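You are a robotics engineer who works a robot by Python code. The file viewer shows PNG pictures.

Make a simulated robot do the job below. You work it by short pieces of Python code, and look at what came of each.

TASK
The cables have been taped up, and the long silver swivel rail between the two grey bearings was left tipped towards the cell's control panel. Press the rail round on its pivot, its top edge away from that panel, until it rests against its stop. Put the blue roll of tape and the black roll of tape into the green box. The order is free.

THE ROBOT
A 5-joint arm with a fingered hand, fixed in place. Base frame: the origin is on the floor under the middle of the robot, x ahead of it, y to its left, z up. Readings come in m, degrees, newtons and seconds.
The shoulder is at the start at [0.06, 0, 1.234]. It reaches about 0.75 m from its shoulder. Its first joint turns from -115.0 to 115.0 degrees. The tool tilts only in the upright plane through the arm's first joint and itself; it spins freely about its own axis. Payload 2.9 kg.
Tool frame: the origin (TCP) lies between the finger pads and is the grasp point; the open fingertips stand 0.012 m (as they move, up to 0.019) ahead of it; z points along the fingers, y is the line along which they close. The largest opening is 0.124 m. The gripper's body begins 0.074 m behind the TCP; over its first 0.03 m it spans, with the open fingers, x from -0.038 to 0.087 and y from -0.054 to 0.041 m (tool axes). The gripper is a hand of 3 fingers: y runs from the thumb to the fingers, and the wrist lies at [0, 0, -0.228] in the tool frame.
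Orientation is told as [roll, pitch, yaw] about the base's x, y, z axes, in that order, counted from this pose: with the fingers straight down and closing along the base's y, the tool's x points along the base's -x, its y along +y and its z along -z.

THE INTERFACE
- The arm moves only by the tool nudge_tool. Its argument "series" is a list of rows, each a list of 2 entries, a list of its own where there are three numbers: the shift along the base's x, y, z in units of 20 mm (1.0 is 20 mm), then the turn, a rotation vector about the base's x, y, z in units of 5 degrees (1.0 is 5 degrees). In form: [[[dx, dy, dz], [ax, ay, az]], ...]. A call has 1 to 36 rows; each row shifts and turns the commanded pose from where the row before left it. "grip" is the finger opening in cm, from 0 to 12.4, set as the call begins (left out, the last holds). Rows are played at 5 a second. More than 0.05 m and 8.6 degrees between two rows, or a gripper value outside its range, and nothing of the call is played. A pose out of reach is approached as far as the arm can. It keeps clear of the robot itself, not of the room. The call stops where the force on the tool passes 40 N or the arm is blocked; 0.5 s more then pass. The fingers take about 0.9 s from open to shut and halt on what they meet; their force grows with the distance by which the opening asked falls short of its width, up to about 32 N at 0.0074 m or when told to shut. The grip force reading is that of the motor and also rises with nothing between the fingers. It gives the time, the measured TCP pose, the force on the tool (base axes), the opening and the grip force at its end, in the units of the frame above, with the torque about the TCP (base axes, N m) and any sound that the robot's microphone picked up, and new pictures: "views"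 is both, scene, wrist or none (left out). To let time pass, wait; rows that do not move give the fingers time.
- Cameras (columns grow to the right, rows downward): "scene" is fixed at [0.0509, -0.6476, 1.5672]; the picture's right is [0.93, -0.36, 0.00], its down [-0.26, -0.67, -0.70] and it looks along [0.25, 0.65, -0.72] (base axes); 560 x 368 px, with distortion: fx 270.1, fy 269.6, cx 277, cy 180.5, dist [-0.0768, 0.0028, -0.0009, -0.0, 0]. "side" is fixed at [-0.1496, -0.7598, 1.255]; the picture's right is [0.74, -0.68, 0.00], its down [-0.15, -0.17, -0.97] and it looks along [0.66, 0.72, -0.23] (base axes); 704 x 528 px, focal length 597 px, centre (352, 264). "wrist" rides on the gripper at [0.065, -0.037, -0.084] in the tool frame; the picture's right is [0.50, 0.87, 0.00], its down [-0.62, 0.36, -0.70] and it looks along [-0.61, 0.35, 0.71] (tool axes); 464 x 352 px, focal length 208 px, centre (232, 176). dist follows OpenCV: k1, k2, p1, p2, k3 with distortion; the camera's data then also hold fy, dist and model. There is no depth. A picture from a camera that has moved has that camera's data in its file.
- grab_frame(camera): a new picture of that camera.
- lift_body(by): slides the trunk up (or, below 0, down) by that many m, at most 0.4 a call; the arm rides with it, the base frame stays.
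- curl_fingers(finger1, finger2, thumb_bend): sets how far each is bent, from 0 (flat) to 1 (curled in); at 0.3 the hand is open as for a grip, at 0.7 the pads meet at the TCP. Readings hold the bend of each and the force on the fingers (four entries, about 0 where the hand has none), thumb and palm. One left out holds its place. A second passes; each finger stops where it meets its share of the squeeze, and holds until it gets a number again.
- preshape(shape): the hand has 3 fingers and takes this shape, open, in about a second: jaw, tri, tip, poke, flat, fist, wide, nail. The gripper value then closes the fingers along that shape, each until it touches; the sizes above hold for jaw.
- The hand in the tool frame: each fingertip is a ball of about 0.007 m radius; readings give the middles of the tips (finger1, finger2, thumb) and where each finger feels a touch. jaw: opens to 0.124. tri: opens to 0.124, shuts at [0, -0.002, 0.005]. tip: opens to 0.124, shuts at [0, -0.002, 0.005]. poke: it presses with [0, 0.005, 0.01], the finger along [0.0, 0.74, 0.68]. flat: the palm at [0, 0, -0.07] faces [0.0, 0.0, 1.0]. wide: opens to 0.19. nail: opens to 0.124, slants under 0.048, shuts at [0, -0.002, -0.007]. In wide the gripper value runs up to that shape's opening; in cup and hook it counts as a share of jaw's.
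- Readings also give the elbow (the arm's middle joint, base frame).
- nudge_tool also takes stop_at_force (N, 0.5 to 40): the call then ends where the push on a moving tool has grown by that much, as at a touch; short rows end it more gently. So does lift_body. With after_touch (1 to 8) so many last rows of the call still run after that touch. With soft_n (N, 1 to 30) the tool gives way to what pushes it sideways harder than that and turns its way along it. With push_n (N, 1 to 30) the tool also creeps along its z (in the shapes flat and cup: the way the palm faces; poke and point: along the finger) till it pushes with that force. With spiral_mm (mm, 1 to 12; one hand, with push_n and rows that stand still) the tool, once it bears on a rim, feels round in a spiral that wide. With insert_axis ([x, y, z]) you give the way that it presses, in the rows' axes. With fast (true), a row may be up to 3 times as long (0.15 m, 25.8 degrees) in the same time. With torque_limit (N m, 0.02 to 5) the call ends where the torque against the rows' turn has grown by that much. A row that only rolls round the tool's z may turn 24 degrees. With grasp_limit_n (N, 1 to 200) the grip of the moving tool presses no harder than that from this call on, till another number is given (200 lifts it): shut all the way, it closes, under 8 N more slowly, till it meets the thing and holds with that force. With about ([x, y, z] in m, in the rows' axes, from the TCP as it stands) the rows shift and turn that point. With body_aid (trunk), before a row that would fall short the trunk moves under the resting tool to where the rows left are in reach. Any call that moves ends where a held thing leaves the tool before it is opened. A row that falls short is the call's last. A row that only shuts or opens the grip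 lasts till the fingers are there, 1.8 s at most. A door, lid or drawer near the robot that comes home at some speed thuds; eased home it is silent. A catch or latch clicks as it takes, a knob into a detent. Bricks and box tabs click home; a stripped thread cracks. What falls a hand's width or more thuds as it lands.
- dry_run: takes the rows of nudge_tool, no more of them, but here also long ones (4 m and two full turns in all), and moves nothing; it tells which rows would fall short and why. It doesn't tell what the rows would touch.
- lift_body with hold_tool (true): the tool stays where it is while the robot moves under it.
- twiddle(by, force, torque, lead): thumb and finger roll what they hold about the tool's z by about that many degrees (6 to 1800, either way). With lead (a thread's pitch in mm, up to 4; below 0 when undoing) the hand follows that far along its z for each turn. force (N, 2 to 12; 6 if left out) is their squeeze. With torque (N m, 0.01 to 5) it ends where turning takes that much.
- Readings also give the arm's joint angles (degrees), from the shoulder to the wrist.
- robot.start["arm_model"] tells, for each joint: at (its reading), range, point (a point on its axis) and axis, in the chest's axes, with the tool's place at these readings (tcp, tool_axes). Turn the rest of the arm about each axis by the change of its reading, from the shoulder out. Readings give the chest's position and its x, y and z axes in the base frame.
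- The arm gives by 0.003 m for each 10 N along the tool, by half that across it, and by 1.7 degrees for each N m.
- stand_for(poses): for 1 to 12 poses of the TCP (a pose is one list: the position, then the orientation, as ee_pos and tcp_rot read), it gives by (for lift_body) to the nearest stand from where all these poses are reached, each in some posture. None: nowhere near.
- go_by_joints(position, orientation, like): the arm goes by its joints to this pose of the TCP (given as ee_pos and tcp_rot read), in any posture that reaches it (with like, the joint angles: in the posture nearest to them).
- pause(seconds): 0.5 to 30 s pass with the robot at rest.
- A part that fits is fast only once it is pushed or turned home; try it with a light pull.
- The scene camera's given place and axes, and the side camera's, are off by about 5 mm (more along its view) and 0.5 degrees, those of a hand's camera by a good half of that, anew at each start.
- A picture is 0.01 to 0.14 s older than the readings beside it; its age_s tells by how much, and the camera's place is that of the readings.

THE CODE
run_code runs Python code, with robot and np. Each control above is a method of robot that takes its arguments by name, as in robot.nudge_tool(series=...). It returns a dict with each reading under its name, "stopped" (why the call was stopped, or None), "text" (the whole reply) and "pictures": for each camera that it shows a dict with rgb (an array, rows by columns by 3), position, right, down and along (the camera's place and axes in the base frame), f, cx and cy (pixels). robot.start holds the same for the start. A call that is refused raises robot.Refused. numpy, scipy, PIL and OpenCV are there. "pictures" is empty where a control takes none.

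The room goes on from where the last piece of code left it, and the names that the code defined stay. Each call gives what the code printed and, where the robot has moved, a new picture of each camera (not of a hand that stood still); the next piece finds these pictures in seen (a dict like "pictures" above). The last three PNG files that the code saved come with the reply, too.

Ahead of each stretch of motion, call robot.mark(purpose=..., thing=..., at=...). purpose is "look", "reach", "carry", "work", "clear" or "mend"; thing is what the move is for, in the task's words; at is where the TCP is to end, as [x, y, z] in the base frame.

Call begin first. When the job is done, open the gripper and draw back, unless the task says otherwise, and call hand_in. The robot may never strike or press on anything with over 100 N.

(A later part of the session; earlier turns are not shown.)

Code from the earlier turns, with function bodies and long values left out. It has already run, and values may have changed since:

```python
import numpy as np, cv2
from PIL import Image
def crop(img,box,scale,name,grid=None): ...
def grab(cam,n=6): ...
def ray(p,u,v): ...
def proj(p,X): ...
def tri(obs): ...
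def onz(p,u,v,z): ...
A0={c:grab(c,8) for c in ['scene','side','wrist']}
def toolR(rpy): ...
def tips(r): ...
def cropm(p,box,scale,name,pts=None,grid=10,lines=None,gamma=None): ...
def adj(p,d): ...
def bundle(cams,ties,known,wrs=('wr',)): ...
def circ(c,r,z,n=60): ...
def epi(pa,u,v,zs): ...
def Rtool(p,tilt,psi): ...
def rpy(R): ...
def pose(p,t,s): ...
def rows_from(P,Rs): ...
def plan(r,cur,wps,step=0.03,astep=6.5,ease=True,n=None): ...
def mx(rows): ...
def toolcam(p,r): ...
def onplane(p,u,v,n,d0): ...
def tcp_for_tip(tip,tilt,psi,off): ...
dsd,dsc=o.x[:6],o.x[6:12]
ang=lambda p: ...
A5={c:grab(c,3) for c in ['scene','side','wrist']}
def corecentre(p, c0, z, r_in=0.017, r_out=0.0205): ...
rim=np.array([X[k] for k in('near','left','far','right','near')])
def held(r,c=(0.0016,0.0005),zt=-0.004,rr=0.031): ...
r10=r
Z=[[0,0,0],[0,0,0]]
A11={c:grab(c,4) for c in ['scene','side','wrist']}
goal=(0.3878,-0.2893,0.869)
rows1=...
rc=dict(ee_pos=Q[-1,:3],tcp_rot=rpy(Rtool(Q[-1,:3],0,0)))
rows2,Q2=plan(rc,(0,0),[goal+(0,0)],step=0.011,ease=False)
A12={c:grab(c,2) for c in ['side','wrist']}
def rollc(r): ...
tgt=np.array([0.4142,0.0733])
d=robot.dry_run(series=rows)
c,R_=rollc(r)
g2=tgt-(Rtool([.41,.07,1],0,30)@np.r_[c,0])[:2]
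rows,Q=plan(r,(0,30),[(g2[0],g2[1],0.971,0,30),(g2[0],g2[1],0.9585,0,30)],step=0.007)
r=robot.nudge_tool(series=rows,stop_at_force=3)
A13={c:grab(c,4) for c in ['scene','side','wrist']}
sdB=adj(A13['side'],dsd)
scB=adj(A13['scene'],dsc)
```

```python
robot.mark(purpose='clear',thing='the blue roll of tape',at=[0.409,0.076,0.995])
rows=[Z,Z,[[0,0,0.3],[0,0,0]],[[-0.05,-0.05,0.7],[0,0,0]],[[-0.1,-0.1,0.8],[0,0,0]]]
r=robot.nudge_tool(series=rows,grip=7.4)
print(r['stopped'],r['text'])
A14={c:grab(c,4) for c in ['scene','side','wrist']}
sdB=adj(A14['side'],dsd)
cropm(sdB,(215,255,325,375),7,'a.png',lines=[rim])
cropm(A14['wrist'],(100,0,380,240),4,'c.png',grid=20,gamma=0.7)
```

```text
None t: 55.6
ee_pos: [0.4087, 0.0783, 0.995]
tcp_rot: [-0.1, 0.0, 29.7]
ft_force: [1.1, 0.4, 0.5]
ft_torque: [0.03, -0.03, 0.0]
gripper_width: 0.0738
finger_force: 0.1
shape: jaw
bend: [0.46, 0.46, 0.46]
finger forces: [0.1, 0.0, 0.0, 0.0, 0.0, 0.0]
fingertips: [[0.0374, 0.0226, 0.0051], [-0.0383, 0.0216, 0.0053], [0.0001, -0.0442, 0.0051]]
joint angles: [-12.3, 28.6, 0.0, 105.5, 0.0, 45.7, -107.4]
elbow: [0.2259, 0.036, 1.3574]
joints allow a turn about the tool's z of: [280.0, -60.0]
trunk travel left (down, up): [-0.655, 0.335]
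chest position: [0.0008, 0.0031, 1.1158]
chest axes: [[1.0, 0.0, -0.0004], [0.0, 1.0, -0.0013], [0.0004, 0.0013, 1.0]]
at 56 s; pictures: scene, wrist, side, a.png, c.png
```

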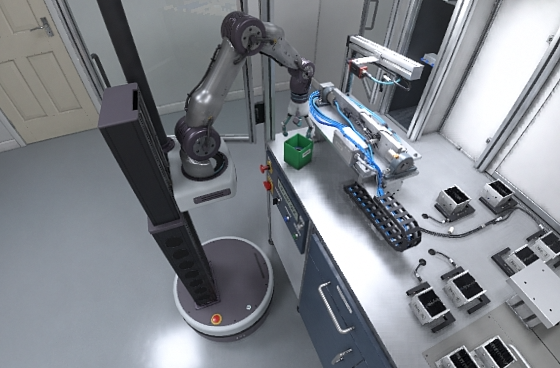

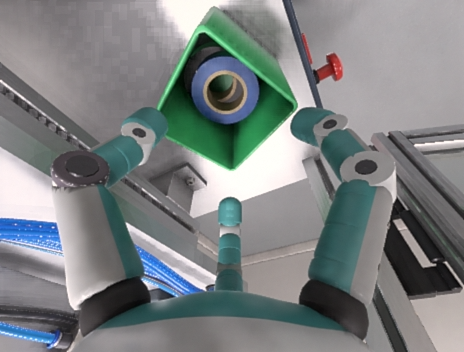

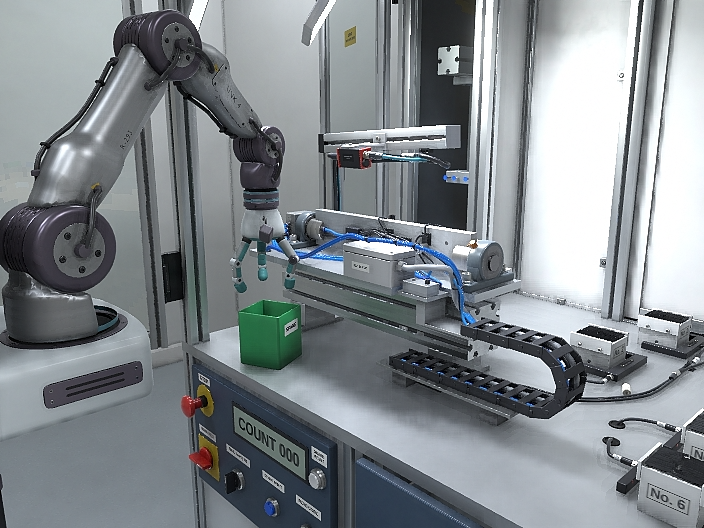

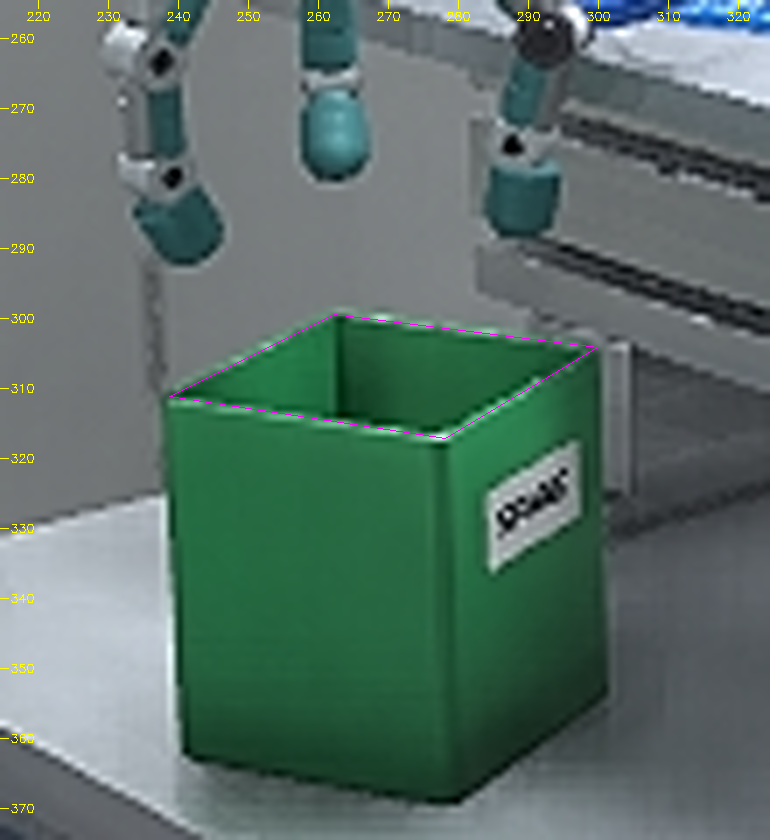

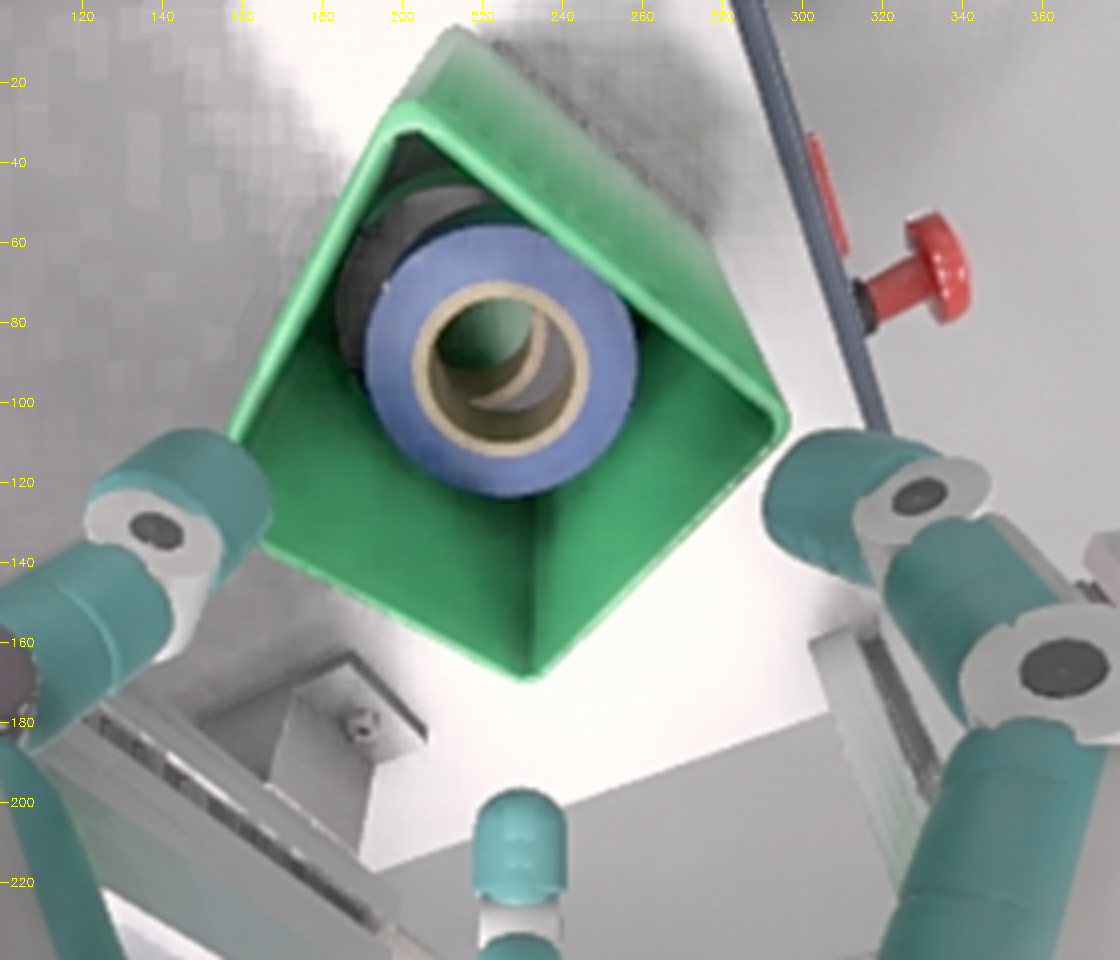

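```python
goal=(0.345,0.035,1.12)
rows,Q=plan(r,(0,30),[(0.39,0.068,1.04,0,30),goal+(0,30)],step=0.028)
d=robot.dry_run(series=rows);print(mx(rows),d['text']);assert 'every row' in d['text']
robot.mark(purpose='clear',thing='the green box',at=list(goal))
r=robot.nudge_tool(series=rows,grip=12.4)
print(r['stopped'],r['text'])
A15={c:grab(c,4) for c in ['scene','side','wrist']}
# rail now against the picture taken while it was pressed on its stop
def shift(a,b,box):
    x0,y0,x1,y1=box
    f=lambda p:cv2.cvtColor(p['rgb'][y0:y1,x0:x1],cv2.COLOR_RGB2GRAY).astype(np.float32)
    return np.round(cv2.phaseCorrelate(f(a),f(b))[0],2)
print('shift of rail fittings, px',shift(A5['side'],A15['side'],(346,212,420,238)),shift(A5['side'],A15['side'],(455,226,482,238)))
top=np.vstack([A5['side']['rgb'][195:285,280:520],A15['side']['rgb'][195:285,280:520],A0['side']['rgb'][195:285,280:520]])
Image.fromarray(cv2.resize(top,None,fx=4,fy=4,interpolation=cv2.INTER_CUBIC)).save('a.png')
d=np.abs(A15['side']['rgb'].astype(int)-A0['side']['rgb'].astype(int))
Image.fromarray(np.clip(d*2,0,255).astype(np.uint8)).save('b.png')
```

```text
(7, np.float64(0.026068620885969975), np.float64(0.316227729893634)) every row is in reach
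fingertips at the last pose, as now bent (base frame): [[0.301, 0.033, 1.114], [0.367, 0.071, 1.114], [0.367, -0.005, 1.114]]
None t: 57.6
ee_pos: [0.345, 0.0346, 1.118]
tcp_rot: [-0.1, -0.1, 30.3]
ft_force: [0.7, 0.0, 0.0]
ft_torque: [0.02, 0.0, -0.02]
gripper_width: 0.1224
finger_force: 0.0
shape: jaw
bend: [0.3, 0.3, 0.31]
finger forces: [0.1, 0.1, 0.1, 0.1, 0.1, 0.1]
fingertips: [[0.0596, 0.0347, 0.0053], [-0.0596, 0.0348, 0.0056], [-0.0005, -0.0694, 0.0036]]
joint angles: [-6.6, 6.2, 0.0, 106.2, 0.0, 67.4, -113.7]
elbow: [0.1231, 0.0062, 1.4043]
joints allow a turn about the tool's z of: [280.0, -50.0]
trunk travel left (down, up): [-0.655, 0.335]
chest position: [-0.0002, 0.0013, 1.1139]
chest axes: [[1.0, 0.0, -0.0001], [0.0, 1.0, -0.0012], [0.0001, 0.0012, 1.0]]
shift of rail fittings, px [0.48 0.5 ] [ 0.46 -0.31]
at 58 s; pictures: scene, wrist, side, a.png, b.png
```

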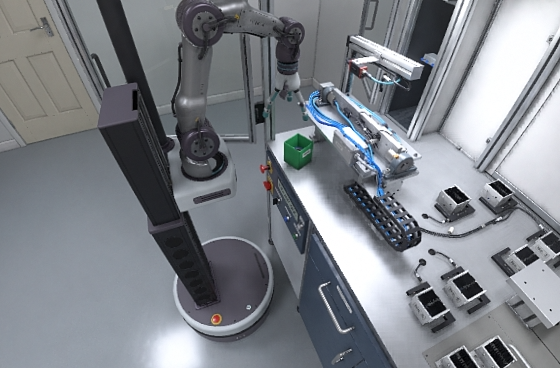

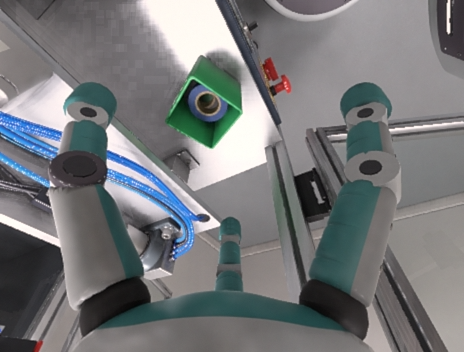

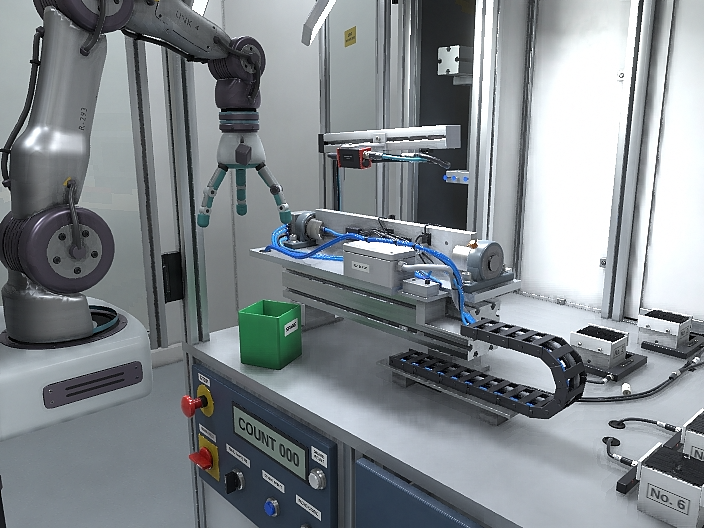

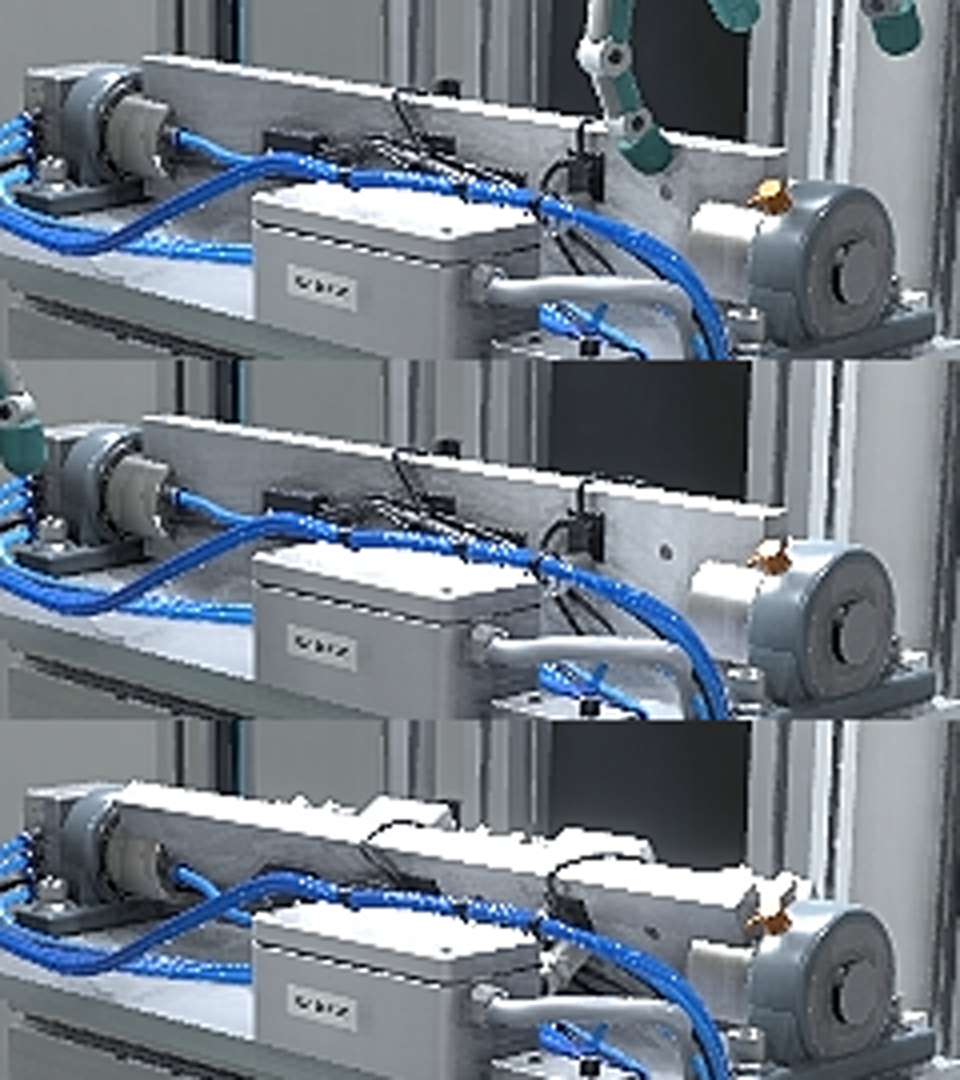

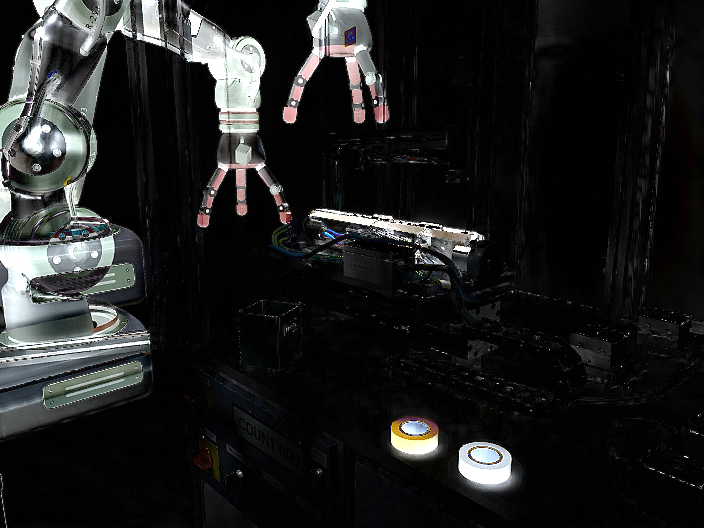

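Request:
hand_in()

```text
Handed in.
```

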